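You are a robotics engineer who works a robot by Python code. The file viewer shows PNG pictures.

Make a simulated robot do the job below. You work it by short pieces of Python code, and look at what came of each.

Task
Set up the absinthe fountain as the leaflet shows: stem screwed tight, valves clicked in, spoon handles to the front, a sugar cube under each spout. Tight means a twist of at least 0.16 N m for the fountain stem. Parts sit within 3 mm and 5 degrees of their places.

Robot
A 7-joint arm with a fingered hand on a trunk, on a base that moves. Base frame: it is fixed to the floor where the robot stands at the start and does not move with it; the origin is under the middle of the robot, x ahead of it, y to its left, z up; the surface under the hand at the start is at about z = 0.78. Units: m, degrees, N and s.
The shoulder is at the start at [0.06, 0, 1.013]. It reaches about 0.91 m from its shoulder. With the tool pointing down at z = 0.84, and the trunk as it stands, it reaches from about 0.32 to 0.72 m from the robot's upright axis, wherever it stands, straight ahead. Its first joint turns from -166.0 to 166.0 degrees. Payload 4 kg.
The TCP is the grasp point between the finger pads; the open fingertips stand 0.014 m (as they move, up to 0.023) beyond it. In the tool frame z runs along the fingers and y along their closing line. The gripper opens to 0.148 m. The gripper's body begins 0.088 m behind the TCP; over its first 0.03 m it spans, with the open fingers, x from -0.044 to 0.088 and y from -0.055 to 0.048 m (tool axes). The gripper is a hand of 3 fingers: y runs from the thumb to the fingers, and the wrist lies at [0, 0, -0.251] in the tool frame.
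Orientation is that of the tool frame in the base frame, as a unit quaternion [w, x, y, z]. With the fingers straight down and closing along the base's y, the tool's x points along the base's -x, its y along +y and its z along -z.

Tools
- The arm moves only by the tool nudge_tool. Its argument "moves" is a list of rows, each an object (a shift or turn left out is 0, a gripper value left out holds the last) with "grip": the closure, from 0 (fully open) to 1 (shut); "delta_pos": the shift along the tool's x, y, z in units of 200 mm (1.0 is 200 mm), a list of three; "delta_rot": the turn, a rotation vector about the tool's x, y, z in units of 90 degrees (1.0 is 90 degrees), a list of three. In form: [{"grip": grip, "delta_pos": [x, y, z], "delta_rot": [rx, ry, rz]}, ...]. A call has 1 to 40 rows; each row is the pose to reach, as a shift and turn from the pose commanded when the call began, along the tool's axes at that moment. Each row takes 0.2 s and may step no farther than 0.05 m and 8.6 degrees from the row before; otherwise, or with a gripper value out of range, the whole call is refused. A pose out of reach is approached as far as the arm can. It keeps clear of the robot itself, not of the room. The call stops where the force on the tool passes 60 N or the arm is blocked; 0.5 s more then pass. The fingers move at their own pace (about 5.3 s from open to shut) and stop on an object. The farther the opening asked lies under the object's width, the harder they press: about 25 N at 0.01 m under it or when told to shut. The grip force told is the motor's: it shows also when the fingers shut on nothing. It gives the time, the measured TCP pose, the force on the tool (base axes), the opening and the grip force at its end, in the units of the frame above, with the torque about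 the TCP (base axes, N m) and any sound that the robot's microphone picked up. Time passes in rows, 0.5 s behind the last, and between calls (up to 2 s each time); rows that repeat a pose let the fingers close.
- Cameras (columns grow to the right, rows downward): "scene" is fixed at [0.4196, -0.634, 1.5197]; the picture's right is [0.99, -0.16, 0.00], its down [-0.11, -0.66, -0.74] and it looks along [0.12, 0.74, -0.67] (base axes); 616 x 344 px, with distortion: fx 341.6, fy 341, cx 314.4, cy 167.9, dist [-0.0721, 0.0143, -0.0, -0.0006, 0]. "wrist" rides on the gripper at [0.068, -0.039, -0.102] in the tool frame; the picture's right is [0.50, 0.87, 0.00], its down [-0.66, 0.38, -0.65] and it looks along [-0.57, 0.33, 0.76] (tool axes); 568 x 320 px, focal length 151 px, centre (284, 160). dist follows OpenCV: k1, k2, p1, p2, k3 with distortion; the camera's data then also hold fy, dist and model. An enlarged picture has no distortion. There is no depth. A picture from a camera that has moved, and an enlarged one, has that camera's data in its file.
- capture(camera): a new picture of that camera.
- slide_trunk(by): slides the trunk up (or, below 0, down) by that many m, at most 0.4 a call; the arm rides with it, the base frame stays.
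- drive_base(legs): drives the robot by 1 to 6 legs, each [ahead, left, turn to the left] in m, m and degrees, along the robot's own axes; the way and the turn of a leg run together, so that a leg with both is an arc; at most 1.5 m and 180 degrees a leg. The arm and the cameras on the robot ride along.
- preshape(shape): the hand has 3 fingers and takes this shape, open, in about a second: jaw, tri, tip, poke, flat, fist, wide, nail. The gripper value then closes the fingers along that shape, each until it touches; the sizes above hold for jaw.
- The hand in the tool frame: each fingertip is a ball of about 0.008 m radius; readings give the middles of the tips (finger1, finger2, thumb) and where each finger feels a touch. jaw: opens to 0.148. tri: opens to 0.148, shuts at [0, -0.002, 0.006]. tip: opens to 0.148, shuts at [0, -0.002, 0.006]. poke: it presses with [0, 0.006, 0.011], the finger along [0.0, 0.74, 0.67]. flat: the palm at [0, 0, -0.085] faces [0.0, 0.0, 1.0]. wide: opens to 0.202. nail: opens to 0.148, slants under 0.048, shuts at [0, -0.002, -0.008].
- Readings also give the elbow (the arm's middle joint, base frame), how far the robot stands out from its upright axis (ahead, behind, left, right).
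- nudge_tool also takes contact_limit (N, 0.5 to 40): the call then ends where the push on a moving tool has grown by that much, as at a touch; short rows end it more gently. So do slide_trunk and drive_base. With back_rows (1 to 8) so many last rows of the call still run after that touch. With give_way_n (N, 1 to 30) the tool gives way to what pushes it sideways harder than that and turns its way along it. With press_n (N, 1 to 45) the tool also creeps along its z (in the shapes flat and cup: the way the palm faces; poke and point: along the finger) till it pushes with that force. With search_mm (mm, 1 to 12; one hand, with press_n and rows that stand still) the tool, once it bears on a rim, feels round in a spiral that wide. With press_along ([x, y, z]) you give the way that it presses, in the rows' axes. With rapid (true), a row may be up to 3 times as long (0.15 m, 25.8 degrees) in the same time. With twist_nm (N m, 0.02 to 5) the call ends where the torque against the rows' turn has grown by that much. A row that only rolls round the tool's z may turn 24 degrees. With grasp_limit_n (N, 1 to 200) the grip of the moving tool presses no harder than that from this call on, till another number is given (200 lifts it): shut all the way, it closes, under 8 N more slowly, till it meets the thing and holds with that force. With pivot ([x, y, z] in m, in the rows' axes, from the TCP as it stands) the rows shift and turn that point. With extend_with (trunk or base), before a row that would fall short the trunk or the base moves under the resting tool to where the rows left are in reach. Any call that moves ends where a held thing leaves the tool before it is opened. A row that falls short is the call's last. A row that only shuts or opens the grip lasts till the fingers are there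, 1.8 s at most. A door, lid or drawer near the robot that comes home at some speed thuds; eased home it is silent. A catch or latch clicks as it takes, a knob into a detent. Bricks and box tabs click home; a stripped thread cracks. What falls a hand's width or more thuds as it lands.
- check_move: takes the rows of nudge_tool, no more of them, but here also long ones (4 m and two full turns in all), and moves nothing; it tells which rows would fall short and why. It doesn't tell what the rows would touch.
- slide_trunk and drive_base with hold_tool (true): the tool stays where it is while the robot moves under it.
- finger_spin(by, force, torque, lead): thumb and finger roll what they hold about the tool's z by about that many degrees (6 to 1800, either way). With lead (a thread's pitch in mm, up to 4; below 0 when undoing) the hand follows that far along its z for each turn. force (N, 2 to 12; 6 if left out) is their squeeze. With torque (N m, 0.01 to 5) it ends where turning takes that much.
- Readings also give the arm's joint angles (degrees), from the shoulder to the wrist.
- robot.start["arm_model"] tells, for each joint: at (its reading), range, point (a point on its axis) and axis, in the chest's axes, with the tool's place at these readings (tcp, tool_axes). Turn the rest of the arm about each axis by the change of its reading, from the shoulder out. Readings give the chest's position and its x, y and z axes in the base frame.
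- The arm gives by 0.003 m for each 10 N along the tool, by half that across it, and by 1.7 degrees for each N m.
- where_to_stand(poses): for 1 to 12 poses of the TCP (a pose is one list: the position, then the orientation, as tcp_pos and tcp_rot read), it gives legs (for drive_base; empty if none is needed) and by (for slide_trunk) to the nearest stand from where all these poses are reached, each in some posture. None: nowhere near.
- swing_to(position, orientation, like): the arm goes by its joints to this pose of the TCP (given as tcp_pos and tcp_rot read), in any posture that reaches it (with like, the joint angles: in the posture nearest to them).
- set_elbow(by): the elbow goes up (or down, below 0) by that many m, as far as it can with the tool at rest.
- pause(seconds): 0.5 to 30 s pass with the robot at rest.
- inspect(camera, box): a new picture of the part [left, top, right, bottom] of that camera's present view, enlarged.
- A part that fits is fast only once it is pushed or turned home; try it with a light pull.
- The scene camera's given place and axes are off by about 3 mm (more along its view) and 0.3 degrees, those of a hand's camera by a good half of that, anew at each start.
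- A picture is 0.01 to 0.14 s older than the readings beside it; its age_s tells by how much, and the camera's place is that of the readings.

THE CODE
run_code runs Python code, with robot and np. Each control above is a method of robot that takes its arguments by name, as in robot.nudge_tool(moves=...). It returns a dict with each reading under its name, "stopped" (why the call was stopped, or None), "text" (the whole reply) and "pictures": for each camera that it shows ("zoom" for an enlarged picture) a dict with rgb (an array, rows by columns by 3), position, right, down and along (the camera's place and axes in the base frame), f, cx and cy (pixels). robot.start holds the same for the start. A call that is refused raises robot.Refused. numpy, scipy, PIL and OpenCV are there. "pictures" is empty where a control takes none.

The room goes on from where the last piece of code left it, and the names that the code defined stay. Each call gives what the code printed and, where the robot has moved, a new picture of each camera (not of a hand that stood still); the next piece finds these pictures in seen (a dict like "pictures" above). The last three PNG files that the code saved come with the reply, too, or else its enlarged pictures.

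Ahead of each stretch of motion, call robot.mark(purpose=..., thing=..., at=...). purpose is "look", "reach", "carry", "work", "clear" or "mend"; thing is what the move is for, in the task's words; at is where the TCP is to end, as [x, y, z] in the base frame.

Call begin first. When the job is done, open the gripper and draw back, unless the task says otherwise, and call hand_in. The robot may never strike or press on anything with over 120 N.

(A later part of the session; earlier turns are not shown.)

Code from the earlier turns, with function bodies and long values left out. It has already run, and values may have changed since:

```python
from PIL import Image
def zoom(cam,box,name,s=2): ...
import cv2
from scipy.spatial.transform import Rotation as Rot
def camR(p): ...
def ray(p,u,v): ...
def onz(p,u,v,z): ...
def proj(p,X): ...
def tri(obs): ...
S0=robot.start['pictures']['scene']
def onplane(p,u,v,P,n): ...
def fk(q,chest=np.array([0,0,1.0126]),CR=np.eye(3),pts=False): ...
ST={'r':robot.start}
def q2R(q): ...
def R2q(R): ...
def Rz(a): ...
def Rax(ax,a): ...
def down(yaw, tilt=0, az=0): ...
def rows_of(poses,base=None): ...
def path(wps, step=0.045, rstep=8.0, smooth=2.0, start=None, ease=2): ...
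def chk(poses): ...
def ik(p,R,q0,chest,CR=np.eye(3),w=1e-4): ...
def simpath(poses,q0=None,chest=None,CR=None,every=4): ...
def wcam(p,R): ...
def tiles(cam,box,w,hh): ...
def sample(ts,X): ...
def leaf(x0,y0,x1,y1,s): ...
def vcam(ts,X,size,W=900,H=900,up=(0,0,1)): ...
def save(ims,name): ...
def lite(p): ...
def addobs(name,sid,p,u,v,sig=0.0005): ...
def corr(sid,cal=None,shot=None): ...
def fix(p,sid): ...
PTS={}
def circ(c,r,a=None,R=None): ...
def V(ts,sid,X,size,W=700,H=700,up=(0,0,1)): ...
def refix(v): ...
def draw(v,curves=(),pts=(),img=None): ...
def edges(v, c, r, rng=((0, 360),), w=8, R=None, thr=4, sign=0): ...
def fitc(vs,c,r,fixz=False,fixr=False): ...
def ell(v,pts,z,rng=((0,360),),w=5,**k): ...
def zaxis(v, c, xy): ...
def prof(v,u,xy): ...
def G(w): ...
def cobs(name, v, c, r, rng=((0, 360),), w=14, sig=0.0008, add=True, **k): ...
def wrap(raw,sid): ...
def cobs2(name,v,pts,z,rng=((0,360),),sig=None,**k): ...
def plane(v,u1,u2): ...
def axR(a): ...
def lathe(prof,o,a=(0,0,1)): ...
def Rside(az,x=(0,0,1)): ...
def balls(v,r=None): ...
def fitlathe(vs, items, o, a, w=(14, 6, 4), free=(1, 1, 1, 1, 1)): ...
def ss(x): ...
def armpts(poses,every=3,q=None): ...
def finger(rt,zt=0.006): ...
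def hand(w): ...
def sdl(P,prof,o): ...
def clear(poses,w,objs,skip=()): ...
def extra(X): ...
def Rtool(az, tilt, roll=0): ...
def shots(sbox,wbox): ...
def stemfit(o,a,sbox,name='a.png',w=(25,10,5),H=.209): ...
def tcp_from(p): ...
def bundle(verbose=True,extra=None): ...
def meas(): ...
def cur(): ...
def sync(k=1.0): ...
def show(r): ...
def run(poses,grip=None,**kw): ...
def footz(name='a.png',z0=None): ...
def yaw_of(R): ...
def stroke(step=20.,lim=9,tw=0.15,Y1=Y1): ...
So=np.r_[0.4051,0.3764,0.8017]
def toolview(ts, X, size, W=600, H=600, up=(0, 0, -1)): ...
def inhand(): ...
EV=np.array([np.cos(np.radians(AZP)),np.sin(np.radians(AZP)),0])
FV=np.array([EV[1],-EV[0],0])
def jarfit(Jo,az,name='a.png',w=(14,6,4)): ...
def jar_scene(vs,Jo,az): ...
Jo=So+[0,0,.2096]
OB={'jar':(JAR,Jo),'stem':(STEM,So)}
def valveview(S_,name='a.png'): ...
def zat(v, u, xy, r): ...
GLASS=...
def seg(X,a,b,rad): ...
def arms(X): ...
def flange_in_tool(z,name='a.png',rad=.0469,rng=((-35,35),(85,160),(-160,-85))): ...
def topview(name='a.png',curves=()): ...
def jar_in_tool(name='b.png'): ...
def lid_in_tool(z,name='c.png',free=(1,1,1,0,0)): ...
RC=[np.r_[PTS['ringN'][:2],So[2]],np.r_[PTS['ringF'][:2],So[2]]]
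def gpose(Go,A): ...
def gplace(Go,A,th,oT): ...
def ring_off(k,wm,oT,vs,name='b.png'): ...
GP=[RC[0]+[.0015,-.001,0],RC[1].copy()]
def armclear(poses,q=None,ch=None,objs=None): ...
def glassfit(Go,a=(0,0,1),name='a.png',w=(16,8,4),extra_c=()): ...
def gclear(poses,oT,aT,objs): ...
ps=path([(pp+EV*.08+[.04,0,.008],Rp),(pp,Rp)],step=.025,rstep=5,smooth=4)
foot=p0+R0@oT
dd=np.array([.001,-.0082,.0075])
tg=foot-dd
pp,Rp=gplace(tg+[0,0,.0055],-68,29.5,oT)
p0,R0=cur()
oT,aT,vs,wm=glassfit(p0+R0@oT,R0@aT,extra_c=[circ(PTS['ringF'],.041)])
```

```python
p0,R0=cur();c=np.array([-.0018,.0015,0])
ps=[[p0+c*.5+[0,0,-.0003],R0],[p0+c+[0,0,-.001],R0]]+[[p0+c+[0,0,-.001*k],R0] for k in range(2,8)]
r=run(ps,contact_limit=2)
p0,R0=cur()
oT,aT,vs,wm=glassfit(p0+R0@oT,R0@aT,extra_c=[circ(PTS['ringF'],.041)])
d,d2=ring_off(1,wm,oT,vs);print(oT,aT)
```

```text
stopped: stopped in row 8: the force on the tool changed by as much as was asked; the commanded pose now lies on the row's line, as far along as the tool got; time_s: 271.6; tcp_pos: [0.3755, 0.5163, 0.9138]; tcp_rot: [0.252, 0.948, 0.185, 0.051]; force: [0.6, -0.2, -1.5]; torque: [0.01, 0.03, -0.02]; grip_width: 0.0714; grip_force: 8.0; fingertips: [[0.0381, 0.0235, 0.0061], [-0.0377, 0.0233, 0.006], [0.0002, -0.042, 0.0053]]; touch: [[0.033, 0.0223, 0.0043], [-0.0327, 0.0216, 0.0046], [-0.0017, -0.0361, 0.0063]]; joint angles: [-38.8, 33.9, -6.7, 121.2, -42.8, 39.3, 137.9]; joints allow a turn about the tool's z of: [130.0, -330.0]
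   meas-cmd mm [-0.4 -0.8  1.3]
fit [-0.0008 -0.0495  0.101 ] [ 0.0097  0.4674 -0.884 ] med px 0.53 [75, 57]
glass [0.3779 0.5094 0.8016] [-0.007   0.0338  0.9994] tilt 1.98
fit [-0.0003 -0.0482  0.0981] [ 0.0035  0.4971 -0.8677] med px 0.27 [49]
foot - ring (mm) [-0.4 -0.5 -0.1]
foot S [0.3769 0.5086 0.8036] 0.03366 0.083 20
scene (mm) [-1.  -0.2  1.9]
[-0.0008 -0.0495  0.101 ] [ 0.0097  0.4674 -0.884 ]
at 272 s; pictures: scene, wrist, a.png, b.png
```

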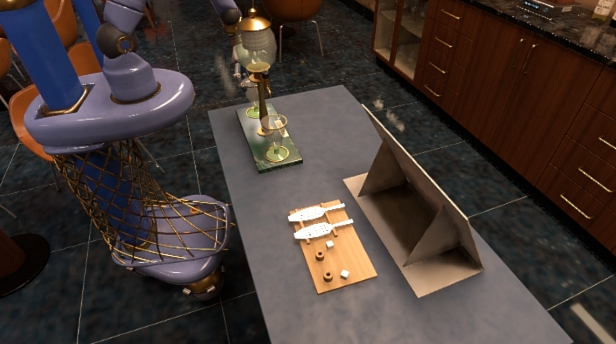

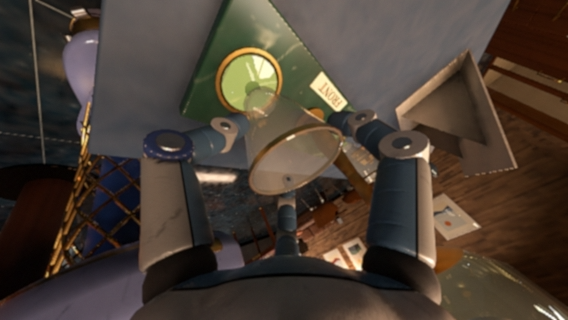

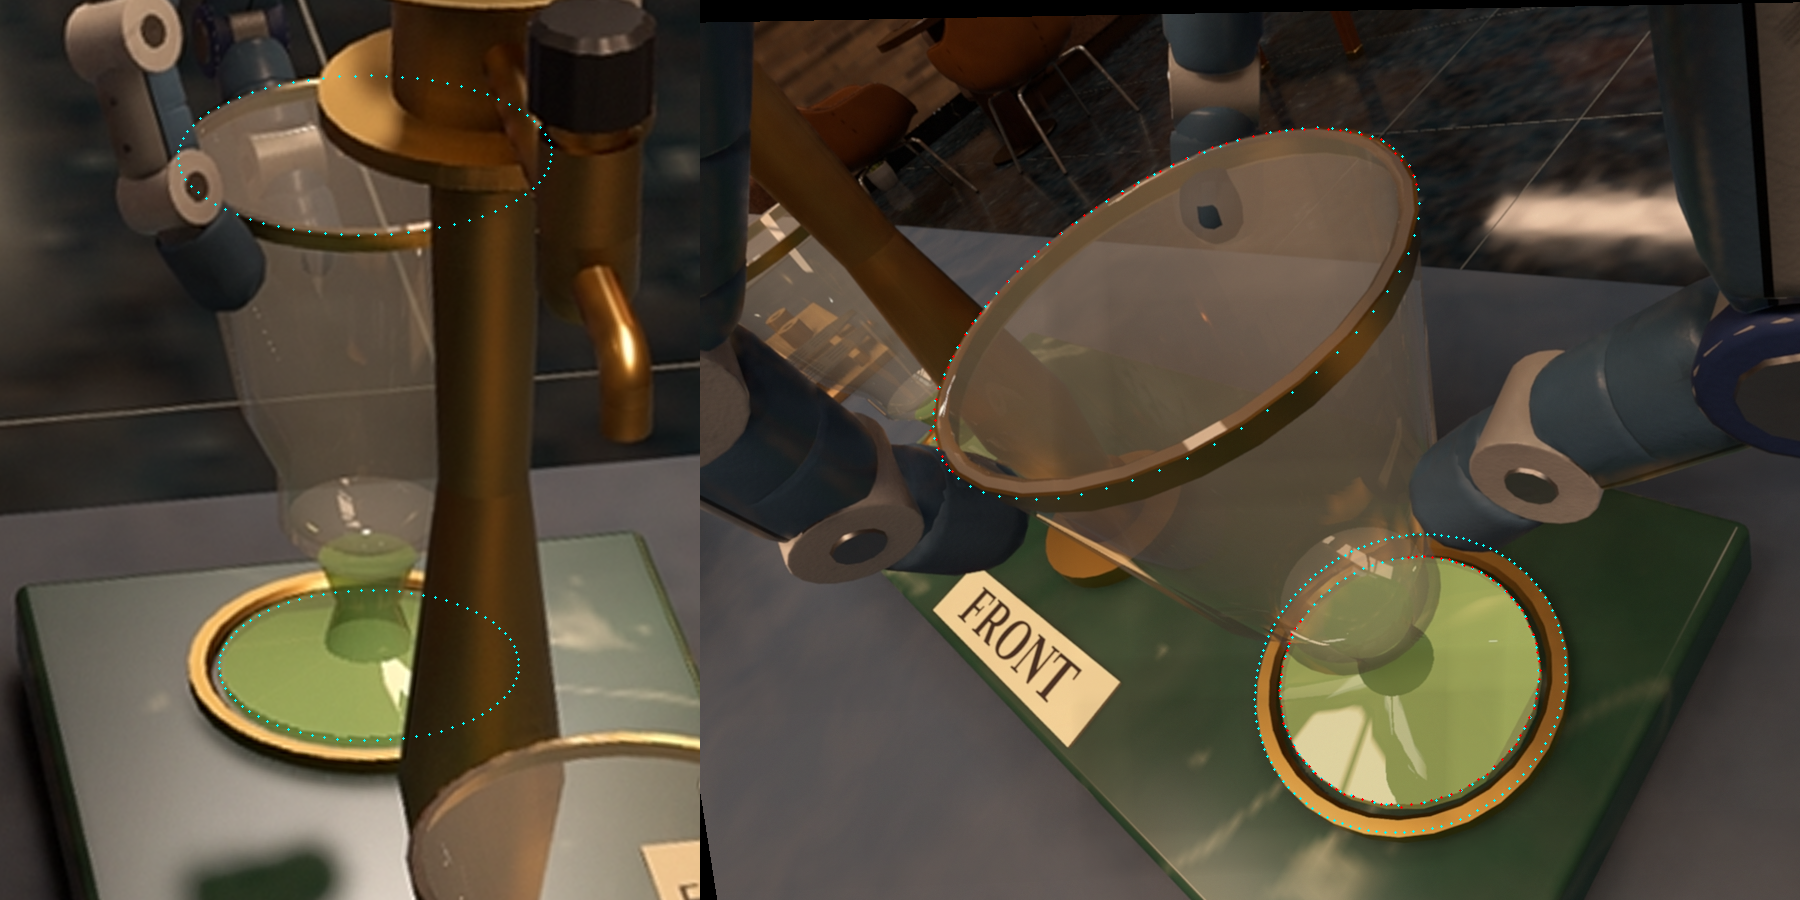

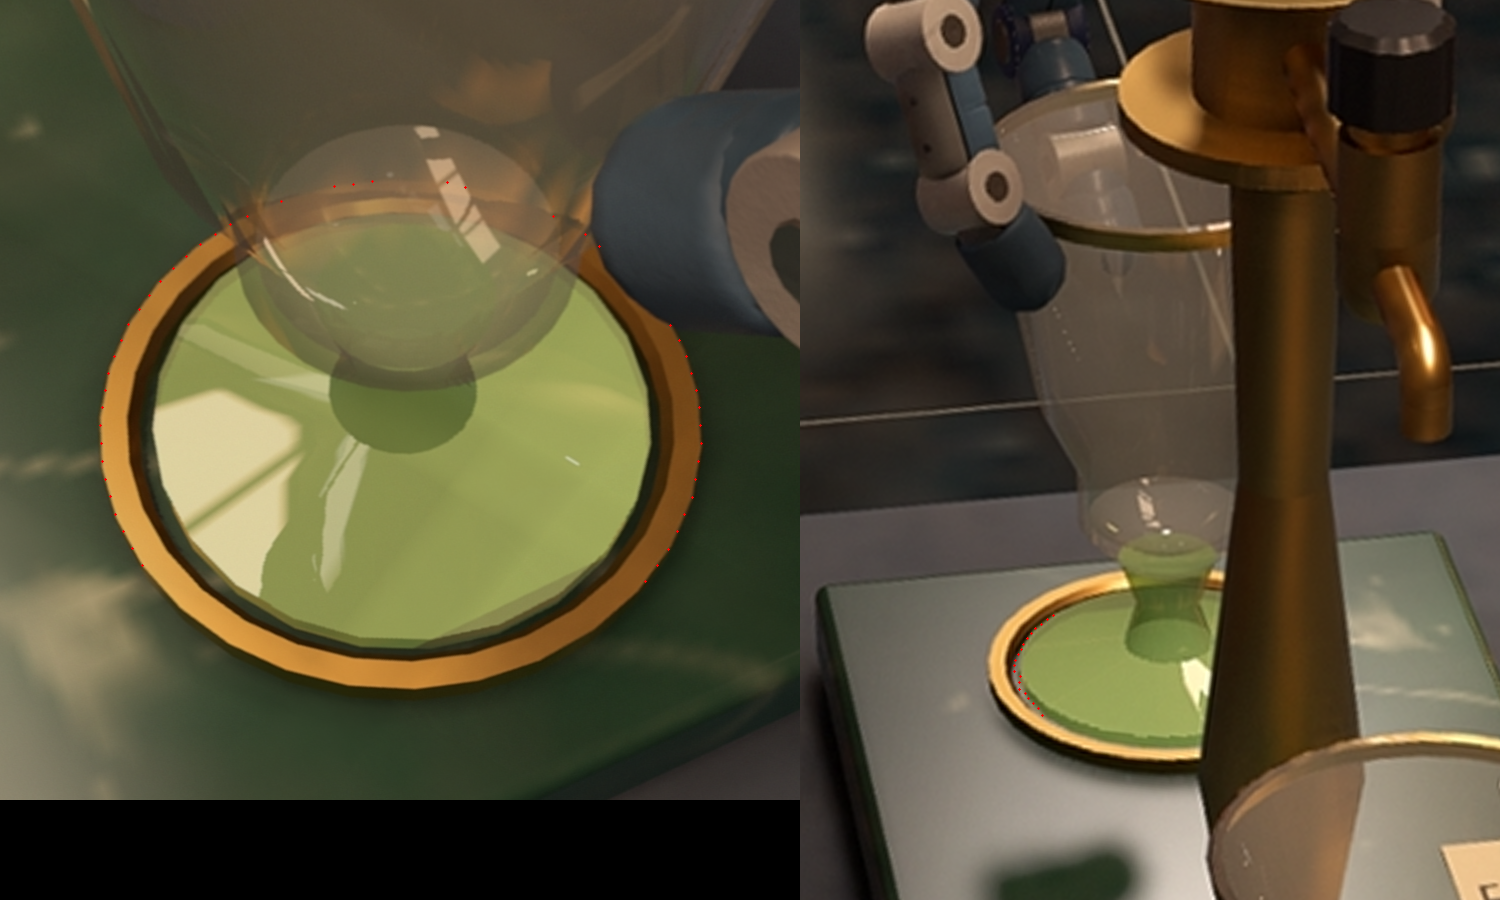

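```python
GP[1]=RC[1]+[-.0005,-.0003,0];OB['g2']=(GLASS,GP[1]);print(Jo,GP)
def leaf(X):
    a=np.array([.625,.108,.7817]);t=np.array([.673,.121,1.045]);e=-EV;u=(t-a);u=u-e*(u@e);L=np.linalg.norm(u);u/=L
    q=X-a;s=np.clip(q@e,0,.425);h=np.clip(q@u,0,L);return np.linalg.norm(q-s[:,None]*e-h[:,None]*u,axis=1)
OB['leaf']=(leaf,None)
p0,R0=cur();RS=down(188.4)
P1=So+.16*EV+.15*FV;P1[2]=1.10
w1=p0-R0[:,2]*.05+EV*.01;w2=w1+EV*.03+FV*.06+[0,0,.04]
ps=path([(w1,R0),(w2,Rtool(-72,20,-90)),(P1,RS)],step=.035,smooth=2)
print(len(ps));clear([[p0,R0]]+ps,.124,OB);q=armclear(ps);chk(ps)
ch0=np.array(ST['r']['chest position'])
for s in np.linspace(0,.23,6):
    armclear([[P1-s*EV,RS]],q,ch0-s*EV);clear([[P1-s*EV,RS]],.05,OB)
u=proj(S0,[.53,-.055,.8])[0].astype(int);sm,_,_=shots([u[0]-50,u[1]-28,u[0]+50,u[1]+28],None)
def ortho(ts,sid,c,ex,W=1400,H=800,s=.00015):
    ex=np.array(ex,float);ey=np.cross([0,0,1.],ex);uu,vv=np.meshgrid((np.arange(W)-W/2)*s,(H/2-np.arange(H))*s)
    return sample([fix(t,sid) for t in ts],np.array(c)+uu[...,None]*ex+vv[...,None]*ey)
def grid(im,s=.00015,st=.01):
    im=im.copy();H,W=im.shape[:2];k=st/s
    for i in range(-int(W/2/k),int(W/2/k)+1):
        for j in range(-int(H/2/k),int(H/2/k)+1): cv2.circle(im,(int(round(W/2+i*k)),int(round(H/2+j*k))),2 if i or j else 4,(255,0,0),-1)
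    return im
DS=np.array([np.cos(np.radians(8.4)),np.sin(np.radians(8.4)),0])
im=[grid(ortho(sm,'S',np.r_[PTS[n][:2],.801]+.02*DS,DS,1400,400)) for n in('spB','spA')]
Image.fromarray(np.vstack(im)).save('a.png');print(PTS['spA'],PTS['spB'])
```

```text
[0.4051 0.3764 1.0113] [array([0.4338, 0.2432, 0.8017]), array([0.3775, 0.5084, 0.8017])]
11
  clearance valveF (0.041, 7, 'dist1')
  clearance arms (0.0079, 0, 'palm')
  clearance g2 (0.0137, 1, 'tip1')
  arm clearance (0.12, 0, 'arms') end q [-12.  33.   6.  74.  -3.  73.  99.] 0.0
11 every row is in reach
fingertips at the last pose, as now bent (base frame): [[0.562, 0.546, 1.093], [0.487, 0.535, 1.093], [0.515, 0.605, 1.094]]
  arm clearance (0.168, 0, 'lid') end q [-12.  33.   6.  74.  -3.  73.  99.] 0.0
  arm clearance (0.141, 0, 'lid') end q [-12.  33.   6.  74.  -3.  73.  99.] 0.0
  clearance jar (0.055, 0, 'dist1')
  arm clearance (0.122, 0, 'lid') end q [-12.  33.   6.  74.  -3.  73.  99.] 0.0
  clearance jar (0.03, 0, 'dist1')
  clearance lid (0.0564, 0, 'prox1')
  arm clearance (0.113, 0, 'lid') end q [-12.  33.   6.  74.  -3.  73.  99.] 0.0
  clearance jar (0.0224, 0, 'dist1')
  clearance lid (0.0482, 0, 'prox1')
  arm clearance (0.115, 0, 'lid') end q [-12.  33.   6.  74.  -3.  73.  99.] 0.0
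  clearance jar (0.0359, 0, 'dist1')
  clearance lid (0.055, 0, 'palm')
  arm clearance (0.13, 0, 'lid') end q [-12.  33.   6.  74.  -3.  73.  99.] 0.0
[ 0.509  -0.0863  0.801 ] [ 0.5001 -0.0269  0.801 ]
at 272 s; pictures: scene, wrist, a.png
```

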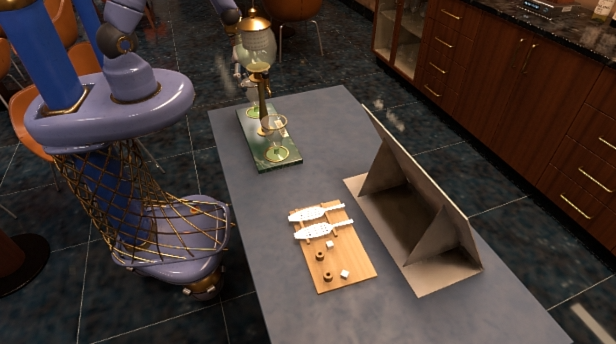

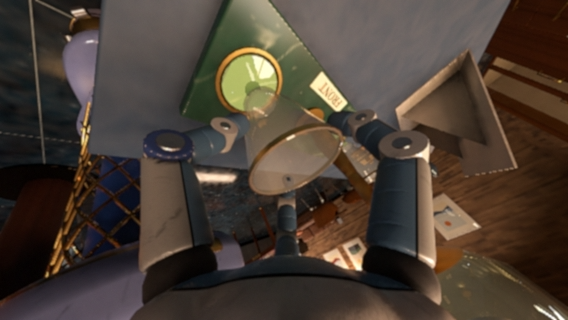

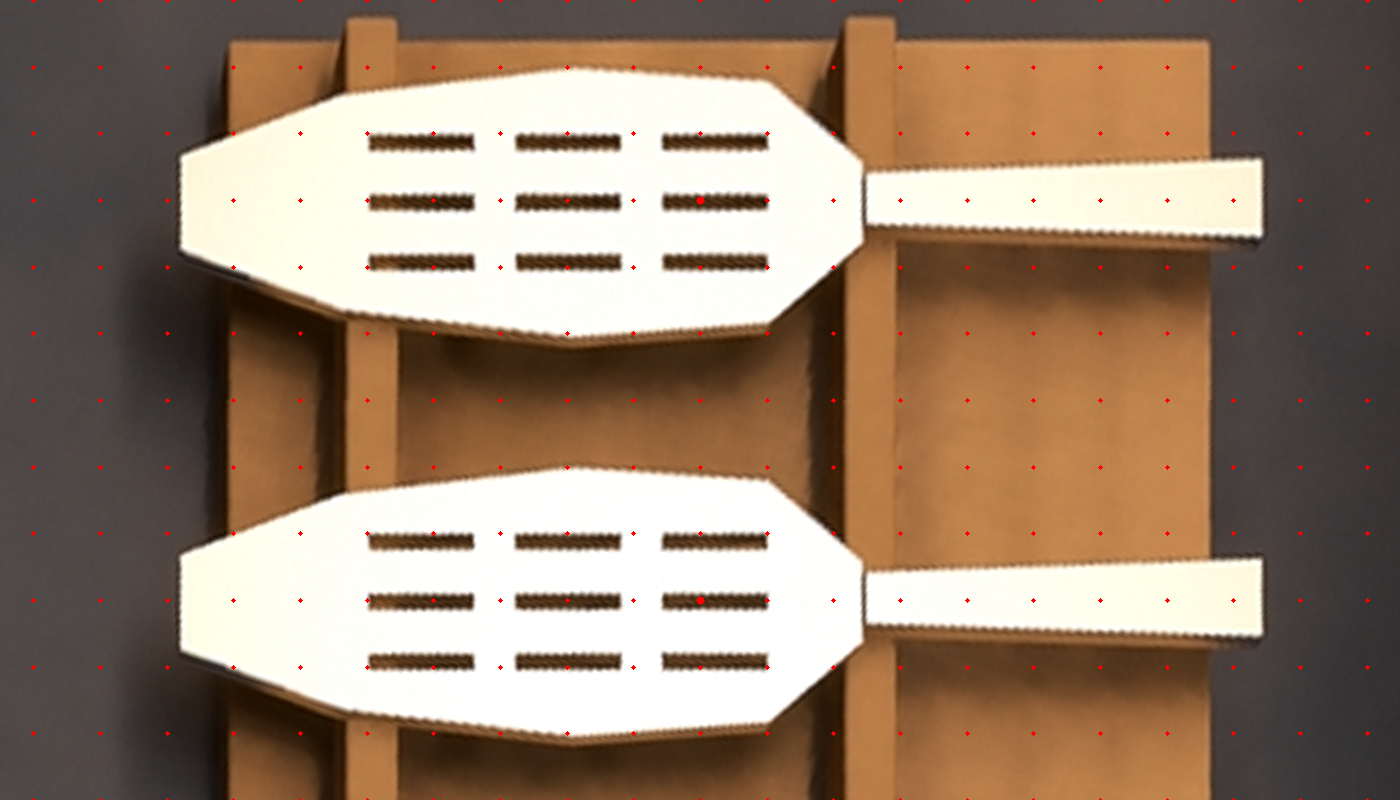

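```python
def R2q(R): x=Rot.from_matrix(R).as_quat();return [x[3],x[0],x[1],x[2]]
key={'sA':(np.r_[PTS['spA'][:2],.805]+.078*DS,down(186.5)),'sB':(np.r_[PTS['spB'][:2],.805]+.078*DS,down(186.5)),
'pF':(RC[1]+.078*FV+[0,0,.138],down(189.7)),'pN':(RC[0]+.078*FV+[0,0,.138],down(189.7)),
'c1':(np.array([.5548,-.2246,.805]),Rtool(-37,24,-90)),'c2':(np.array([.5362,-.1355,.805]),Rtool(12,24,-90)),
'cF':(RC[1]+[0,0,.148],Rtool(-78.4,24,-90)),'cN':(RC[0]+[0,0,.148],Rtool(101.6,24,-90))}
print(robot.where_to_stand(poses=[[float(x) for x in list(p)+R2q(R)] for p,R in key.values()])['text'])
print({k:ST['r'][k] for k in('chest position','trunk travel left (down, up)','robot x, y, heading','stands out','elbow')})
for s,dz in((.23,0),(.23,-.08),(.2,-.05)):
    ch=ch0-s*EV+[0,0,dz];print('---',s,dz)
    for n,(p,R) in key.items():
        print(n,end='');armclear(path([(p+[0,0,.15],R),(p,R)],start=(P1-s*EV,RS))[-1:],armq(path([(p+[0,0,.15],R),(p,R)],start=(P1-s*EV,RS)),q,ch) if 'armq' in globals() else q,ch)
```

```text
legs: [[0.15, -0.225, 0.0]]
by: 0.0
{'chest position': [-0.0556, 0.4207, 1.1493], 'trunk travel left (down, up)': [-0.584, 0.006], 'robot x, y, heading': [-0.0571, 0.4179, 0.1], 'stands out': [0.5, 0.314, 0.326, 0.301], 'elbow': [0.1768, 0.5509, 1.4093]}
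--- 0.23 0
sA  arm clearance (0.074, 0, 'leaf') end q [30. 69.  6. 60. -7. 50. 60.] 0.0002
sB  arm clearance (0.071, 0, 'leaf') end q [25. 64.  6. 73. -8. 44. 66.] 0.0002
pF  arm clearance (0.034, 0, 'lid') end q [-35.  42.   6.  89.  -5.  49. 123.] 0.0002
pN  arm clearance (0.053, 0, 'lid') end q [ -4.  34.   5. 104.  -4.  42.  92.] 0.0002
c1  arm clearance (0.196, 0, 'leaf') end q [ 51.  66.  17.  76. -39.  19.  25.] 0.0005
c2  arm clearance (0.23, 0, 'leaf') end q [ 70.  71.  43.  85. -45.  26. -29.] 0.0008
cF  arm clearance (0.11, 0, 'lid') end q [-52.  42.   2.  91. -21.  65. 144.] 0.0002
cN  arm clearance (-0.035, 0, 'lid') end q [-46.  85. -90. 124.  89. 115. 172.] 0.0614
--- 0.23 -0.08
sA  arm clearance (0.074, 0, 'leaf') end q [29. 60.  5. 63. -5. 56. 60.] 0.0002
sB  arm clearance (0.071, 0, 'leaf') end q [25. 55.  5. 75. -5. 50. 65.] 0.0002
pF  arm clearance (0.021, 0, 'lid') end q [-33.  35.   8.  85.  -6.  60. 123.] 0.0001
pN  arm clearance (0.048, 0, 'lid') end q [ -4.  26.   5. 100.  -3.  53.  91.] 0.0002
c1  arm clearance (0.196, 0, 'leaf') end q [ 52.  57.  19.  79. -32.  25.  19.] 0.0005
c2  arm clearance (0.23, 0, 'leaf') end q [ 73.  62.  47.  89. -38.  32. -31.] 0.0007
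cF  arm clearance (0.096, 0, 'lid') end q [-49.  35.   6.  88. -21.  75. 142.] 0.0002
cN  arm clearance (-0.03, 0, 'jar') end q [-47.  75. -98. 123.  79. 115. 172.] 0.0705
--- 0.2 -0.05
sA  arm clearance (0.074, 0, 'leaf') end q [31. 67.  5. 54. -6. 58. 57.] 0.0003
sB  arm clearance (0.071, 0, 'leaf') end q [27. 61.  5. 69. -6. 51. 63.] 0.0002
pF  arm clearance (0.03, 0, 'lid') end q [-31.  36.   8.  91.  -5.  54. 120.] 0.0002
pN  arm clearance (0.048, 0, 'lid') end q [ -1.  30.   5. 101.  -3.  49.  87.] 0.0002
c1  arm clearance (0.196, 0, 'leaf') end q [ 53.  64.  20.  70. -31.  26.  15.] 0.0005
c2  arm clearance (0.23, 0, 'leaf') end q [ 71.  68.  45.  81. -37.  34. -36.] 0.0007
cF  arm clearance (0.107, 0, 'lid') end q [-47.  35.   5.  95. -22.  68. 141.] 0.0002
cN  arm clearance (-0.042, 0, 'jar') end q [-43.  79. -95. 121.  82. 115. 172.] 0.0575
at 272 s; pictures: scene, wrist
```

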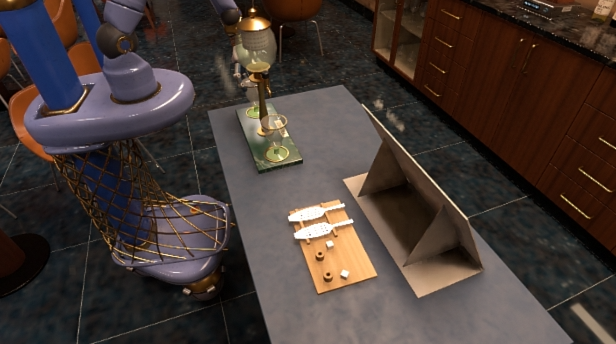

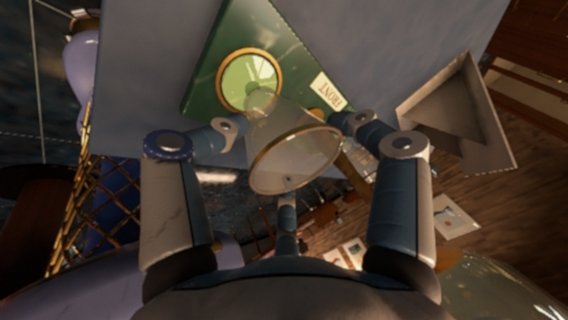

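```python
p0,R0=cur();RS=down(186.5)
P1=So+.16*EV+.17*FV;P1[2]=1.08
robot.mark(purpose='clear',thing='glass',at=P1.tolist())
w1=p0-R0[:,2]*.05+EV*.01;w2=w1+EV*.03+FV*.06+[0,0,.04]
ps=path([(w1,R0),(w2,Rtool(-72,20,-90)),(P1,RS)],step=.03,smooth=2,ease=3)
k=next(i for i,P in enumerate(ps) if P[0][2]>1.0);ps[k][2]=G(.028)
clear(ps,[.124]*(k+2)+[.08]*(len(ps)-k-2),OB)
r=run([[p0,R0,G(.124)]]+ps)
```

```text
clearance valveF (0.0445, 7, 'dist1')
  clearance arms (0.0121, 0, 'palm')
  clearance g2 (0.0143, 1, 'tip1')
stopped: None; time_s: 276.4; tcp_pos: [0.5402, 0.5676, 1.0803]; tcp_rot: [0.0, 0.999, 0.054, -0.002]; force: [-0.1, 0.6, 0.2]; torque: [-0.04, 0.0, 0.0]; grip_width: 0.0333; grip_force: 2.4; fingertips: [[0.0189, 0.0112, 0.0052], [-0.0175, 0.0114, 0.005], [0.0, -0.0256, 0.0055]]; joint angles: [-12.6, 38.5, 4.5, 68.6, -2.9, 73.3, 100.9]; joints allow a turn about the tool's z of: [80.0, -300.0]
   meas-cmd mm [0.8 0.3 0.3]
at 276 s; pictures: scene, wrist
```

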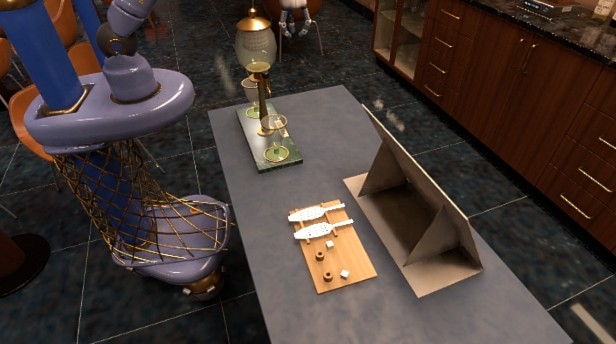

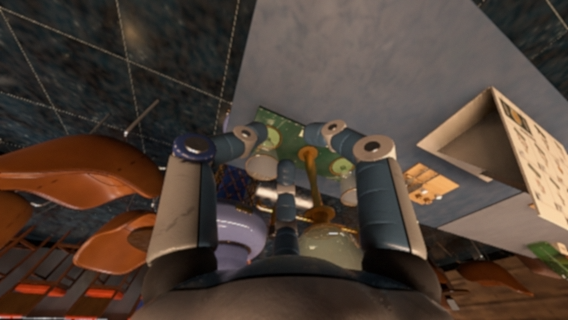

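```python
p0,R0=cur();q=np.array(ST['r']['joint angles']);ch0=np.array(ST['r']['chest position'])
for s in (.1,.16,.23): clear([[p0-s*EV,R0]],.035,OB)
hd=np.radians(ST['r']['robot x, y, heading'][2]);leg=Rz(-np.degrees(hd))@(-.23*EV)
gB=np.r_[PTS['spB'][:2],.8045]+.078*DS
robot.mark(purpose='reach',thing='spoon',at=gB.tolist())
r=show(robot.drive_base(legs=[[float(leg[0]),float(leg[1]),0.]]));sync();print(r['chest position'],r['robot x, y, heading'])
sm,wm,sid=shots([205,56,305,170],[150,90,440,290])
save([draw(V(sm,'S',GP[1]+[0,0,.06],.2,600,900),lathe([GLASS[1],GLASS[-1]],RC[1])),V(wm,sid,So+[0,0,.16],.4,1200,900)],'a.png')
```

```text
clearance jar (0.0486, 0, 'dist1')
  clearance jar (0.0459, 0, 'dist1')
stopped: None; time_s: 278.3; tcp_pos: [0.5848, 0.3465, 1.0807]; tcp_rot: [0.0, 0.998, 0.056, -0.002]; force: [0.3, -0.2, -0.1]; torque: [-0.02, 0.02, 0.01]; grip_width: 0.0282; grip_force: 0.0; fingertips: [[0.0187, 0.0109, 0.007], [-0.0179, 0.0112, 0.0059], [-0.0004, -0.0214, 0.006]]; joint angles: [-12.6, 38.3, 4.5, 68.9, -2.8, 73.1, 100.8]
[-0.0113, 0.1964, 1.1494] [-0.0092, 0.1954, 0.1]
at 278 s; pictures: scene, wrist, a.png
```

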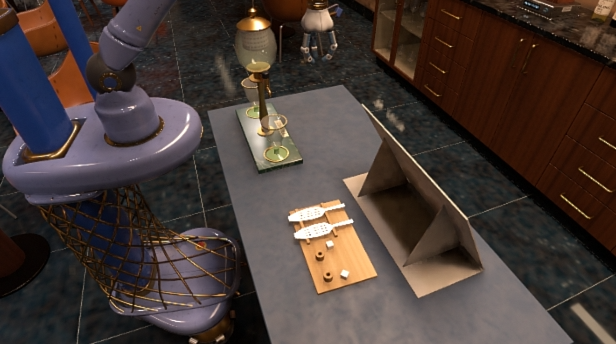

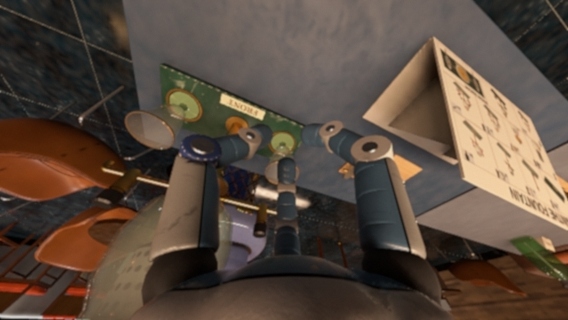

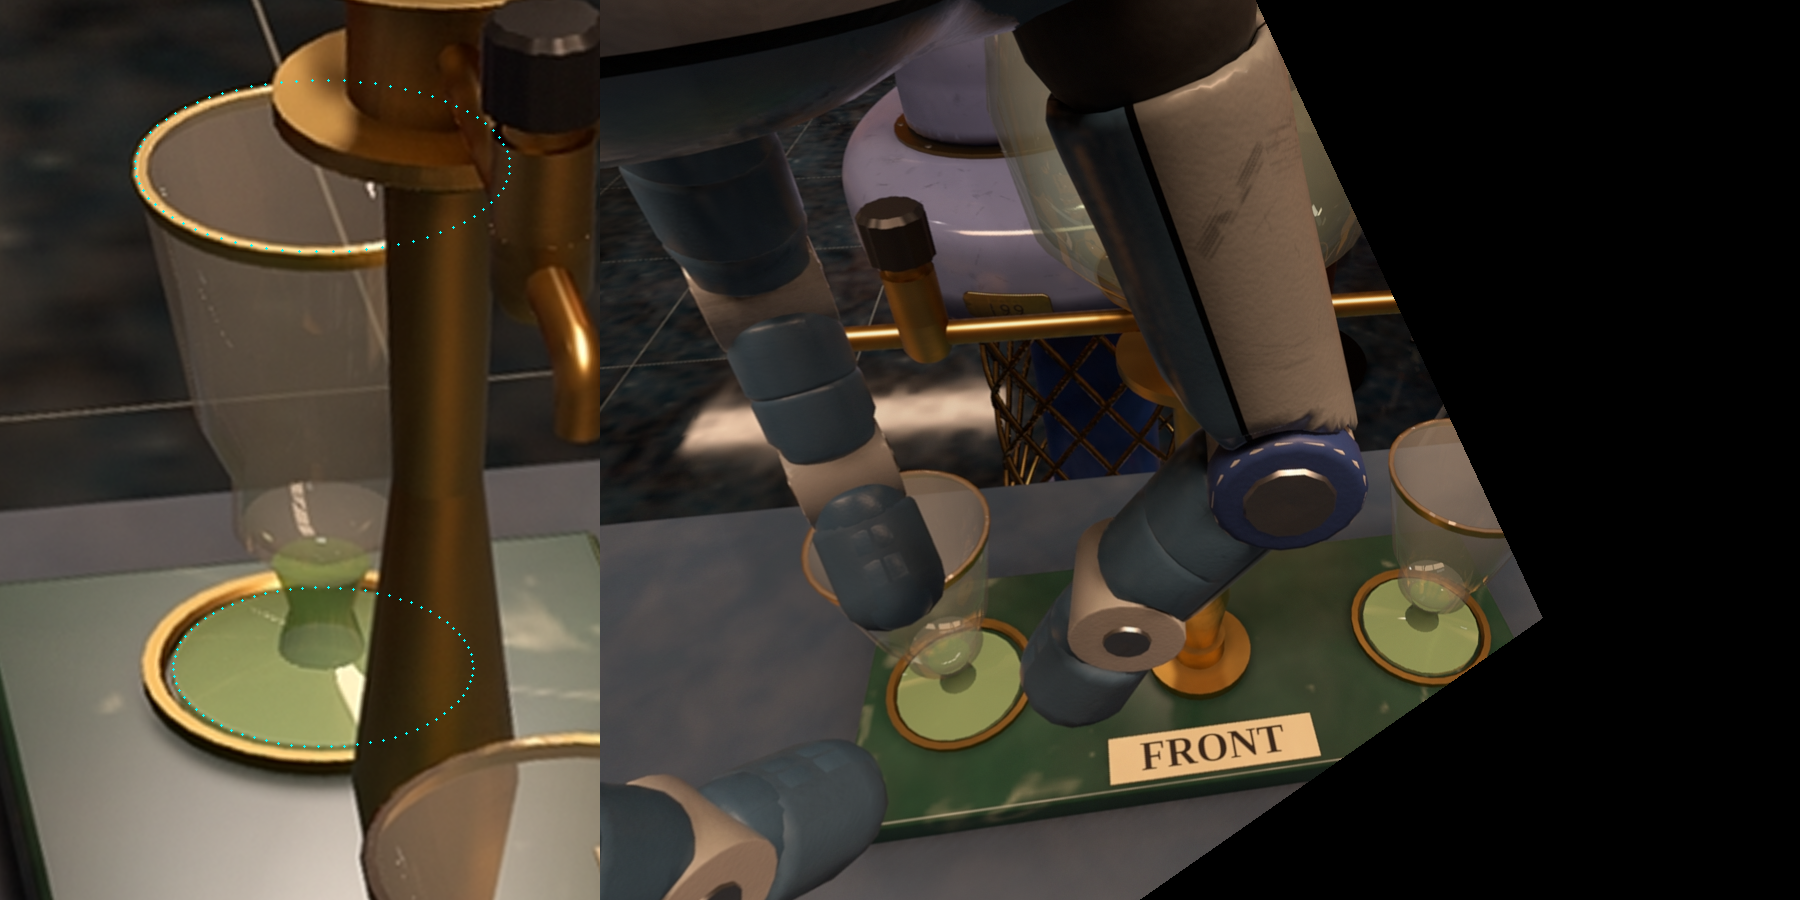

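```python
p0,R0=cur();u=proj(S0,p0+[0,0,.06])[0].astype(int);print(u)
sm,wm,sid=shots([u[0]-50,0,u[0]+50,70],[80,80,215,210])
def plane(ts,sid,c,ex,ey,W,H,s):
    uu,vv=np.meshgrid((np.arange(W)-W/2)*s,(H/2-np.arange(H))*s)
    return sample([fix(t,sid) for t in ts],np.array(c)+uu[...,None]*np.array(ex,float)+vv[...,None]*np.array(ey,float))
c=np.r_[RC[1][:2],1.03]
vw=V(wm,sid,c-.015*EV,.1,900,900)
save([grid(plane(wm,sid,c,EV,[0,0,1],900,900,.00012),.00012),draw(V(wm,sid,RC[1]+[0,0,.17],.25,900,900),lathe([GLASS[1],GLASS[-1]],GP[1])+[circ(Jo+.1*EV+[0,0,.045],.0095),circ(Jo+.135*EV+[0,0,.002],.005)])],'a.png')
vs=V(sm,'S',p0+[0,0,.055],.17,1100,1000);S,nm=hand(.028)
save([draw(vs,[circ(p0+[0,0,.085],.048),circ(p0+[0,0,.085],.002),circ(p0+[0,0,-.006],.022)])],'b.png')
```

```text
[315  38]
at 278 s; pictures: a.png, b.png
```

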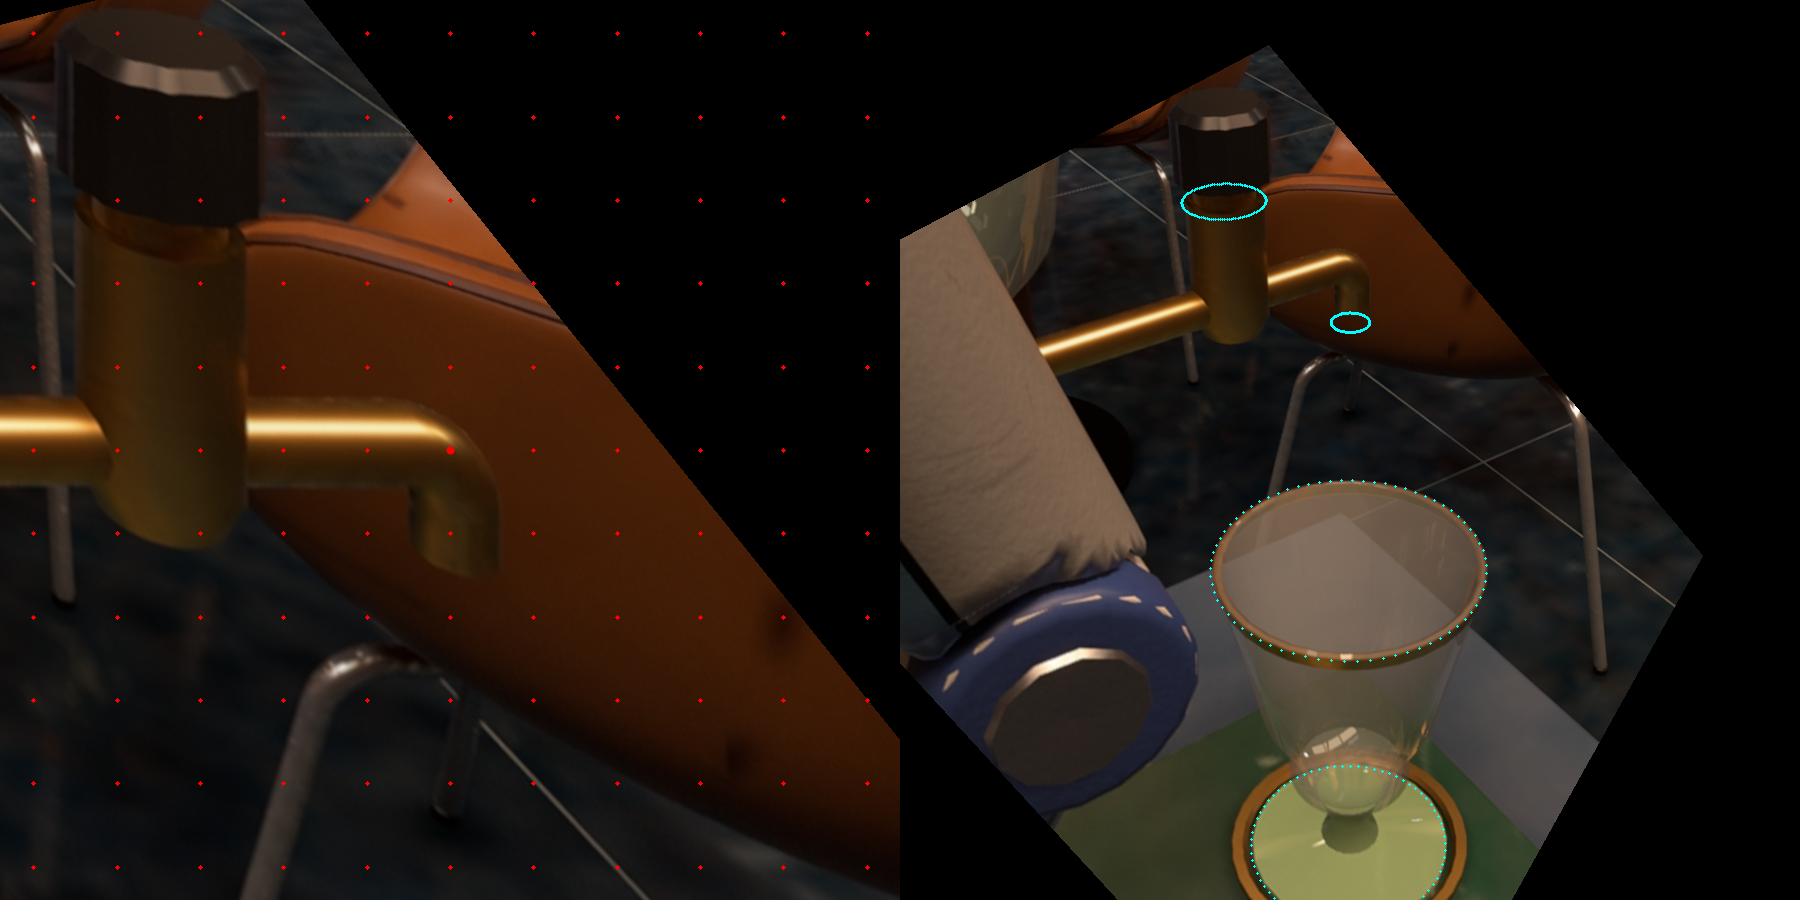

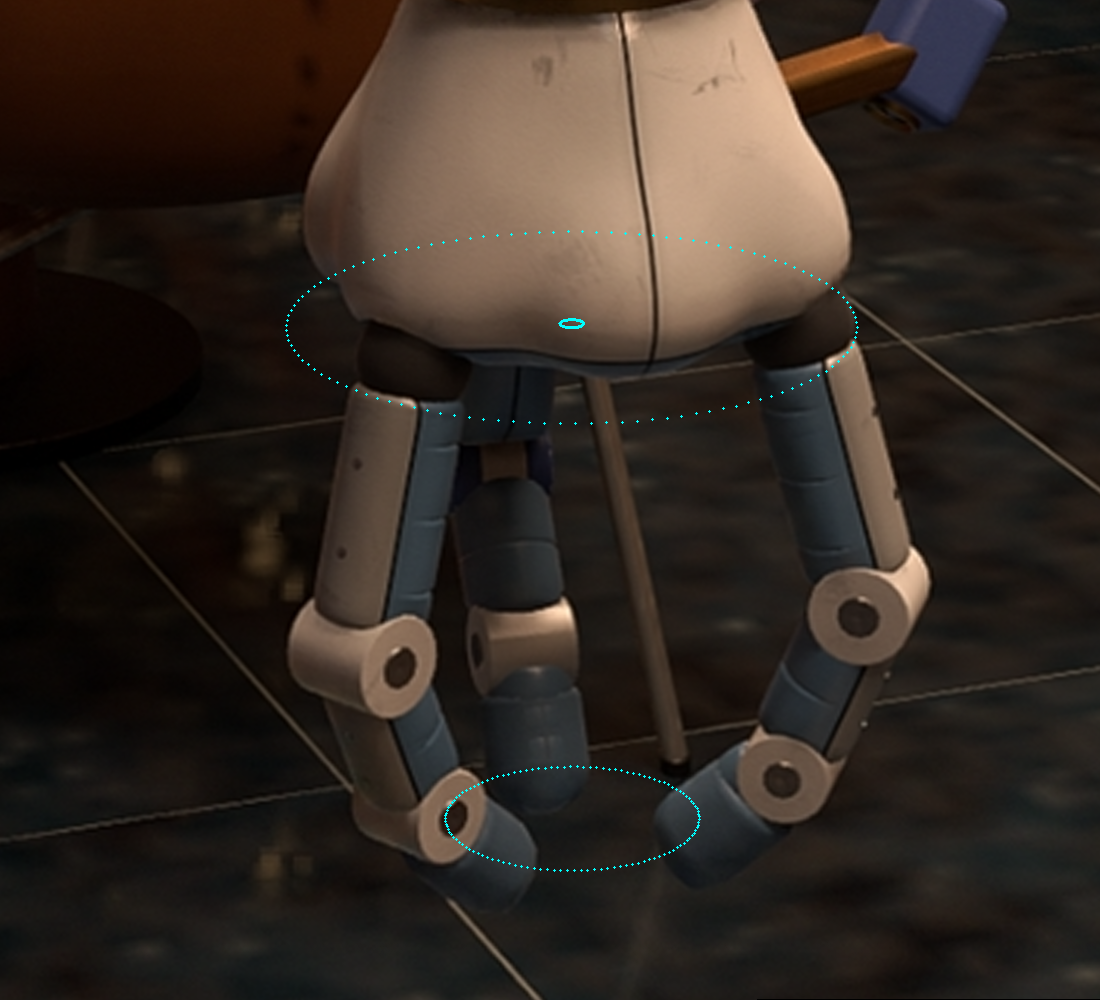

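```python
def arms(X):
    zc=np.array([0,0,.020]);d=seg(X,Jo+zc-.131*EV,Jo+zc+.131*EV,.0048)
    for s in(-1,1): d=np.minimum(d,np.minimum(seg(X,Jo+[0,0,.017]+s*.135*EV,Jo+[0,0,.009]+s*.135*EV,.0048),seg(X,Jo+[0,0,.02]+s*.1*EV,Jo+[0,0,.04]+s*.1*EV,.0095)))
    return d
OB['arms']=(arms,None)
SPO=np.array([(-58,7),(-33,16),(0,20),(30,18),(44.5,6),(44.5,4),(104.5,6)])*1e-3
def outline(c,R,n=12):
    P=np.r_[SPO,SPO[::-1]*[1,-1],SPO[:1]];P=np.vstack([np.linspace(a,b,n) for a,b in zip(P[:-1],P[1:])])
    return c+np.c_[P,np.zeros(len(P))]@R.T
def sgrip(c,az,L=.078):
    R=down(180+az-1.9);return np.array(c)+L*Rz(az)[:,0]+R[:,1]*.0048+[0,0,.006-.0025],R
gB,RS=sgrip(PTS['spB'],8.4);p0,R0=cur()
ps=path([(np.array([.555,.12,1.02]),RS),(gB+[-.012,.01,.09],RS),(gB+[0,0,.022],RS)],step=.04,smooth=3,ease=3)
clear(ps,.028,OB);armclear(ps);print(len(ps),gB)
robot.mark(purpose='reach',thing='spoon',at=gB.tolist())
r=run(ps)
def spoonview(c,az,name='a.png',sz=.2):
    p0,R0=cur();Rm=meas()[1];u=proj(S0,c+.03*Rz(az)[:,0])[0].astype(int)
    sm,wm,sid=shots([u[0]-50,u[1]-32,u[0]+50,u[1]+24],[190,75,360,215])
    o=outline(c,Rz(az));vs=V(sm,'S',c+.03*Rz(az)[:,0]+[0,0,.005],.085,1400,600)
    vw=toolview(wm,Rm.T@(c+.05*Rz(az)[:,0]-p0),.06,1400,600,up=Rm.T@(Rz(az)[:,1]*-1))
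    Image.fromarray(np.vstack([draw(vs,[o]),draw(vw,[(o-p0)@Rm])])).save(name);return vs,vw,sm,wm,sid
vs,vw,sm,wm,sid=spoonview(PTS['spB'],8.4)
```

```text
clearance leaf (0.0054, 15, 'cam')
  arm clearance (0.076, 15, 'leaf') end q [23. 62.  1. 72. -1. 46. 62.] 0.0
16 [ 0.5778 -0.0202  0.8045]
stopped: None; time_s: 281.9; tcp_pos: [0.5771, -0.0192, 0.8232]; tcp_rot: [-0.001, 0.998, 0.056, -0.002]; force: [0.7, 0.4, -0.1]; torque: [-0.01, -0.04, 0.02]; grip_width: 0.0283; grip_force: 0.0; fingertips: [[0.0187, 0.0109, 0.007], [-0.0179, 0.0112, 0.0059], [-0.0004, -0.0214, 0.006]]; joint angles: [22.8, 62.3, 0.3, 72.1, -0.2, 45.8, 61.3]; joints allow a turn about the tool's z of: [140.0, -270.0]
   meas-cmd mm [-0.7  1.  -3.3]
at 282 s; pictures: scene, wrist, a.png
```

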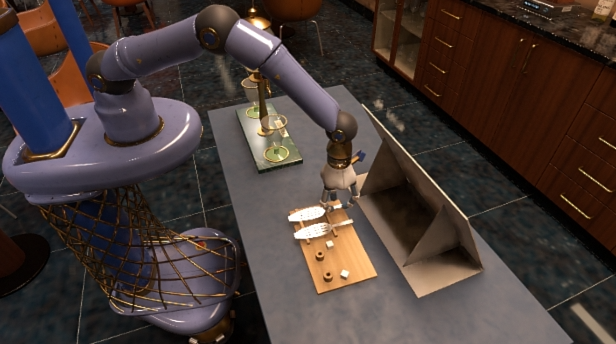

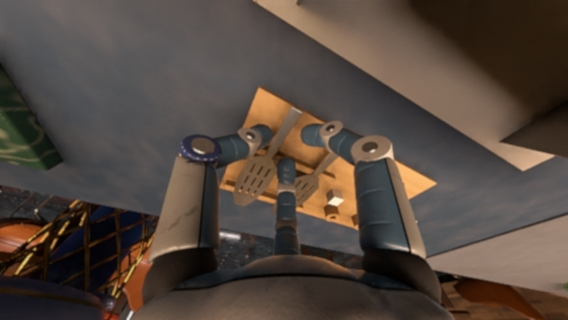

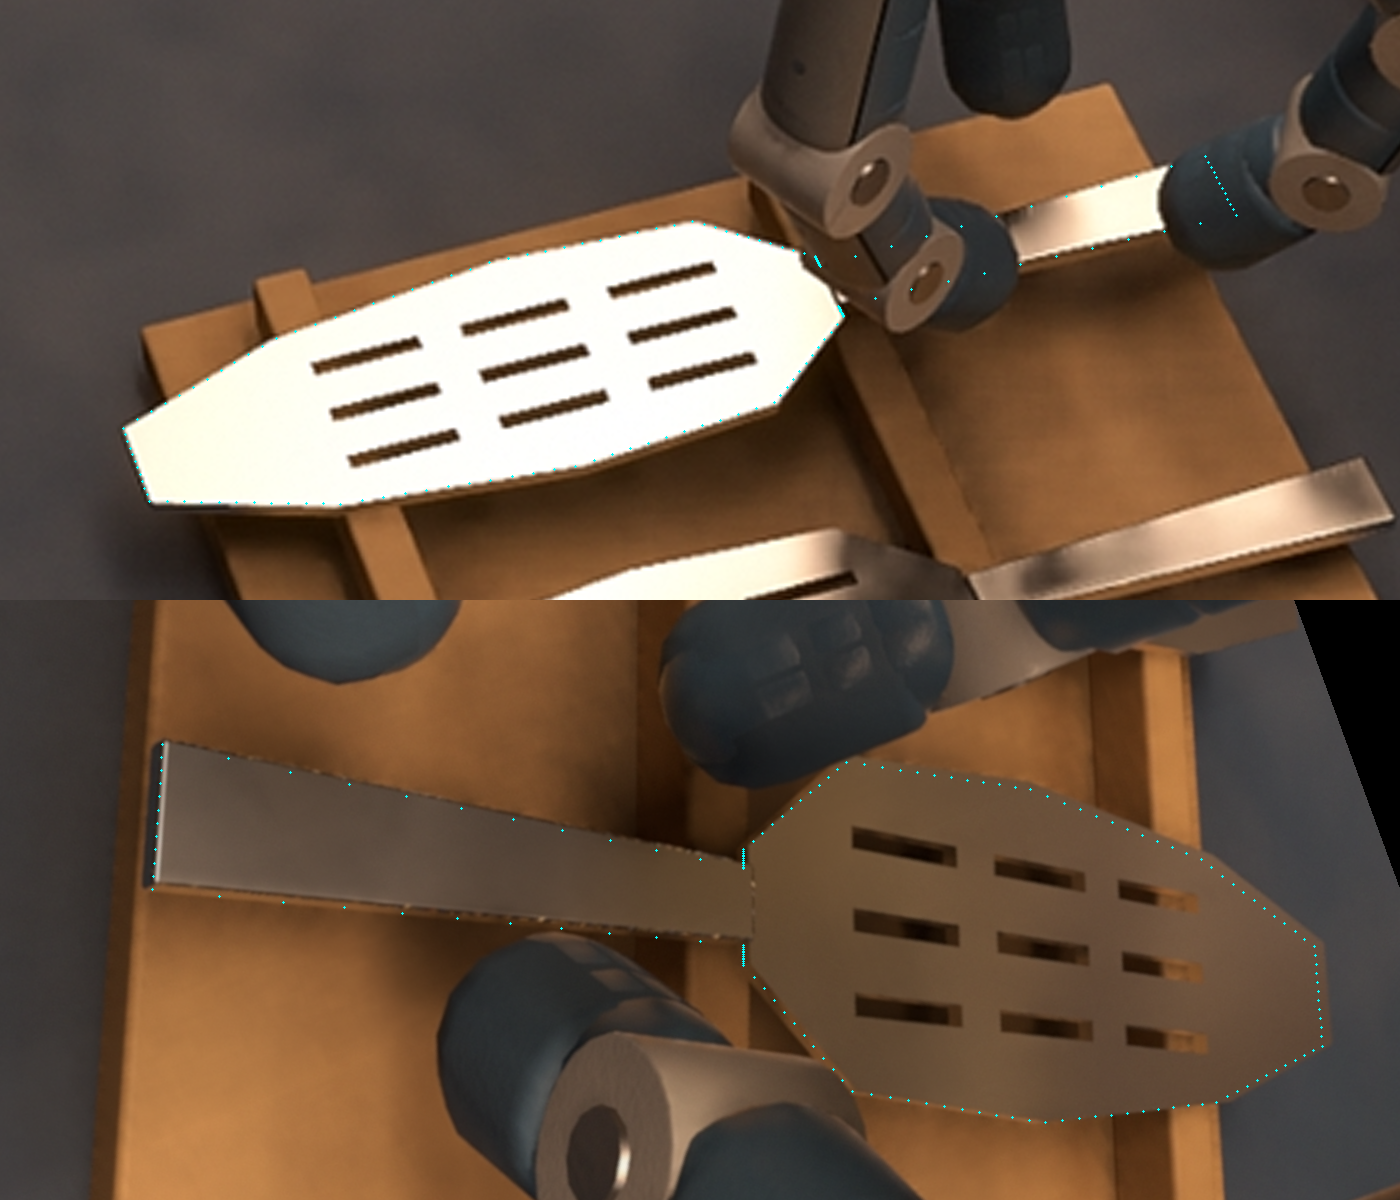

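```python
sm2=tiles('scene',[325,100,425,215],100,56);v=V(sm2,'S',[.67,.03,.9],.3,1000,1100);save([v],'a.png');print(onz(S0,358,196,.785))
VL=v
```

```text
[0.66   0.0315 0.785 ]
at 282 s; pictures: a.png
```

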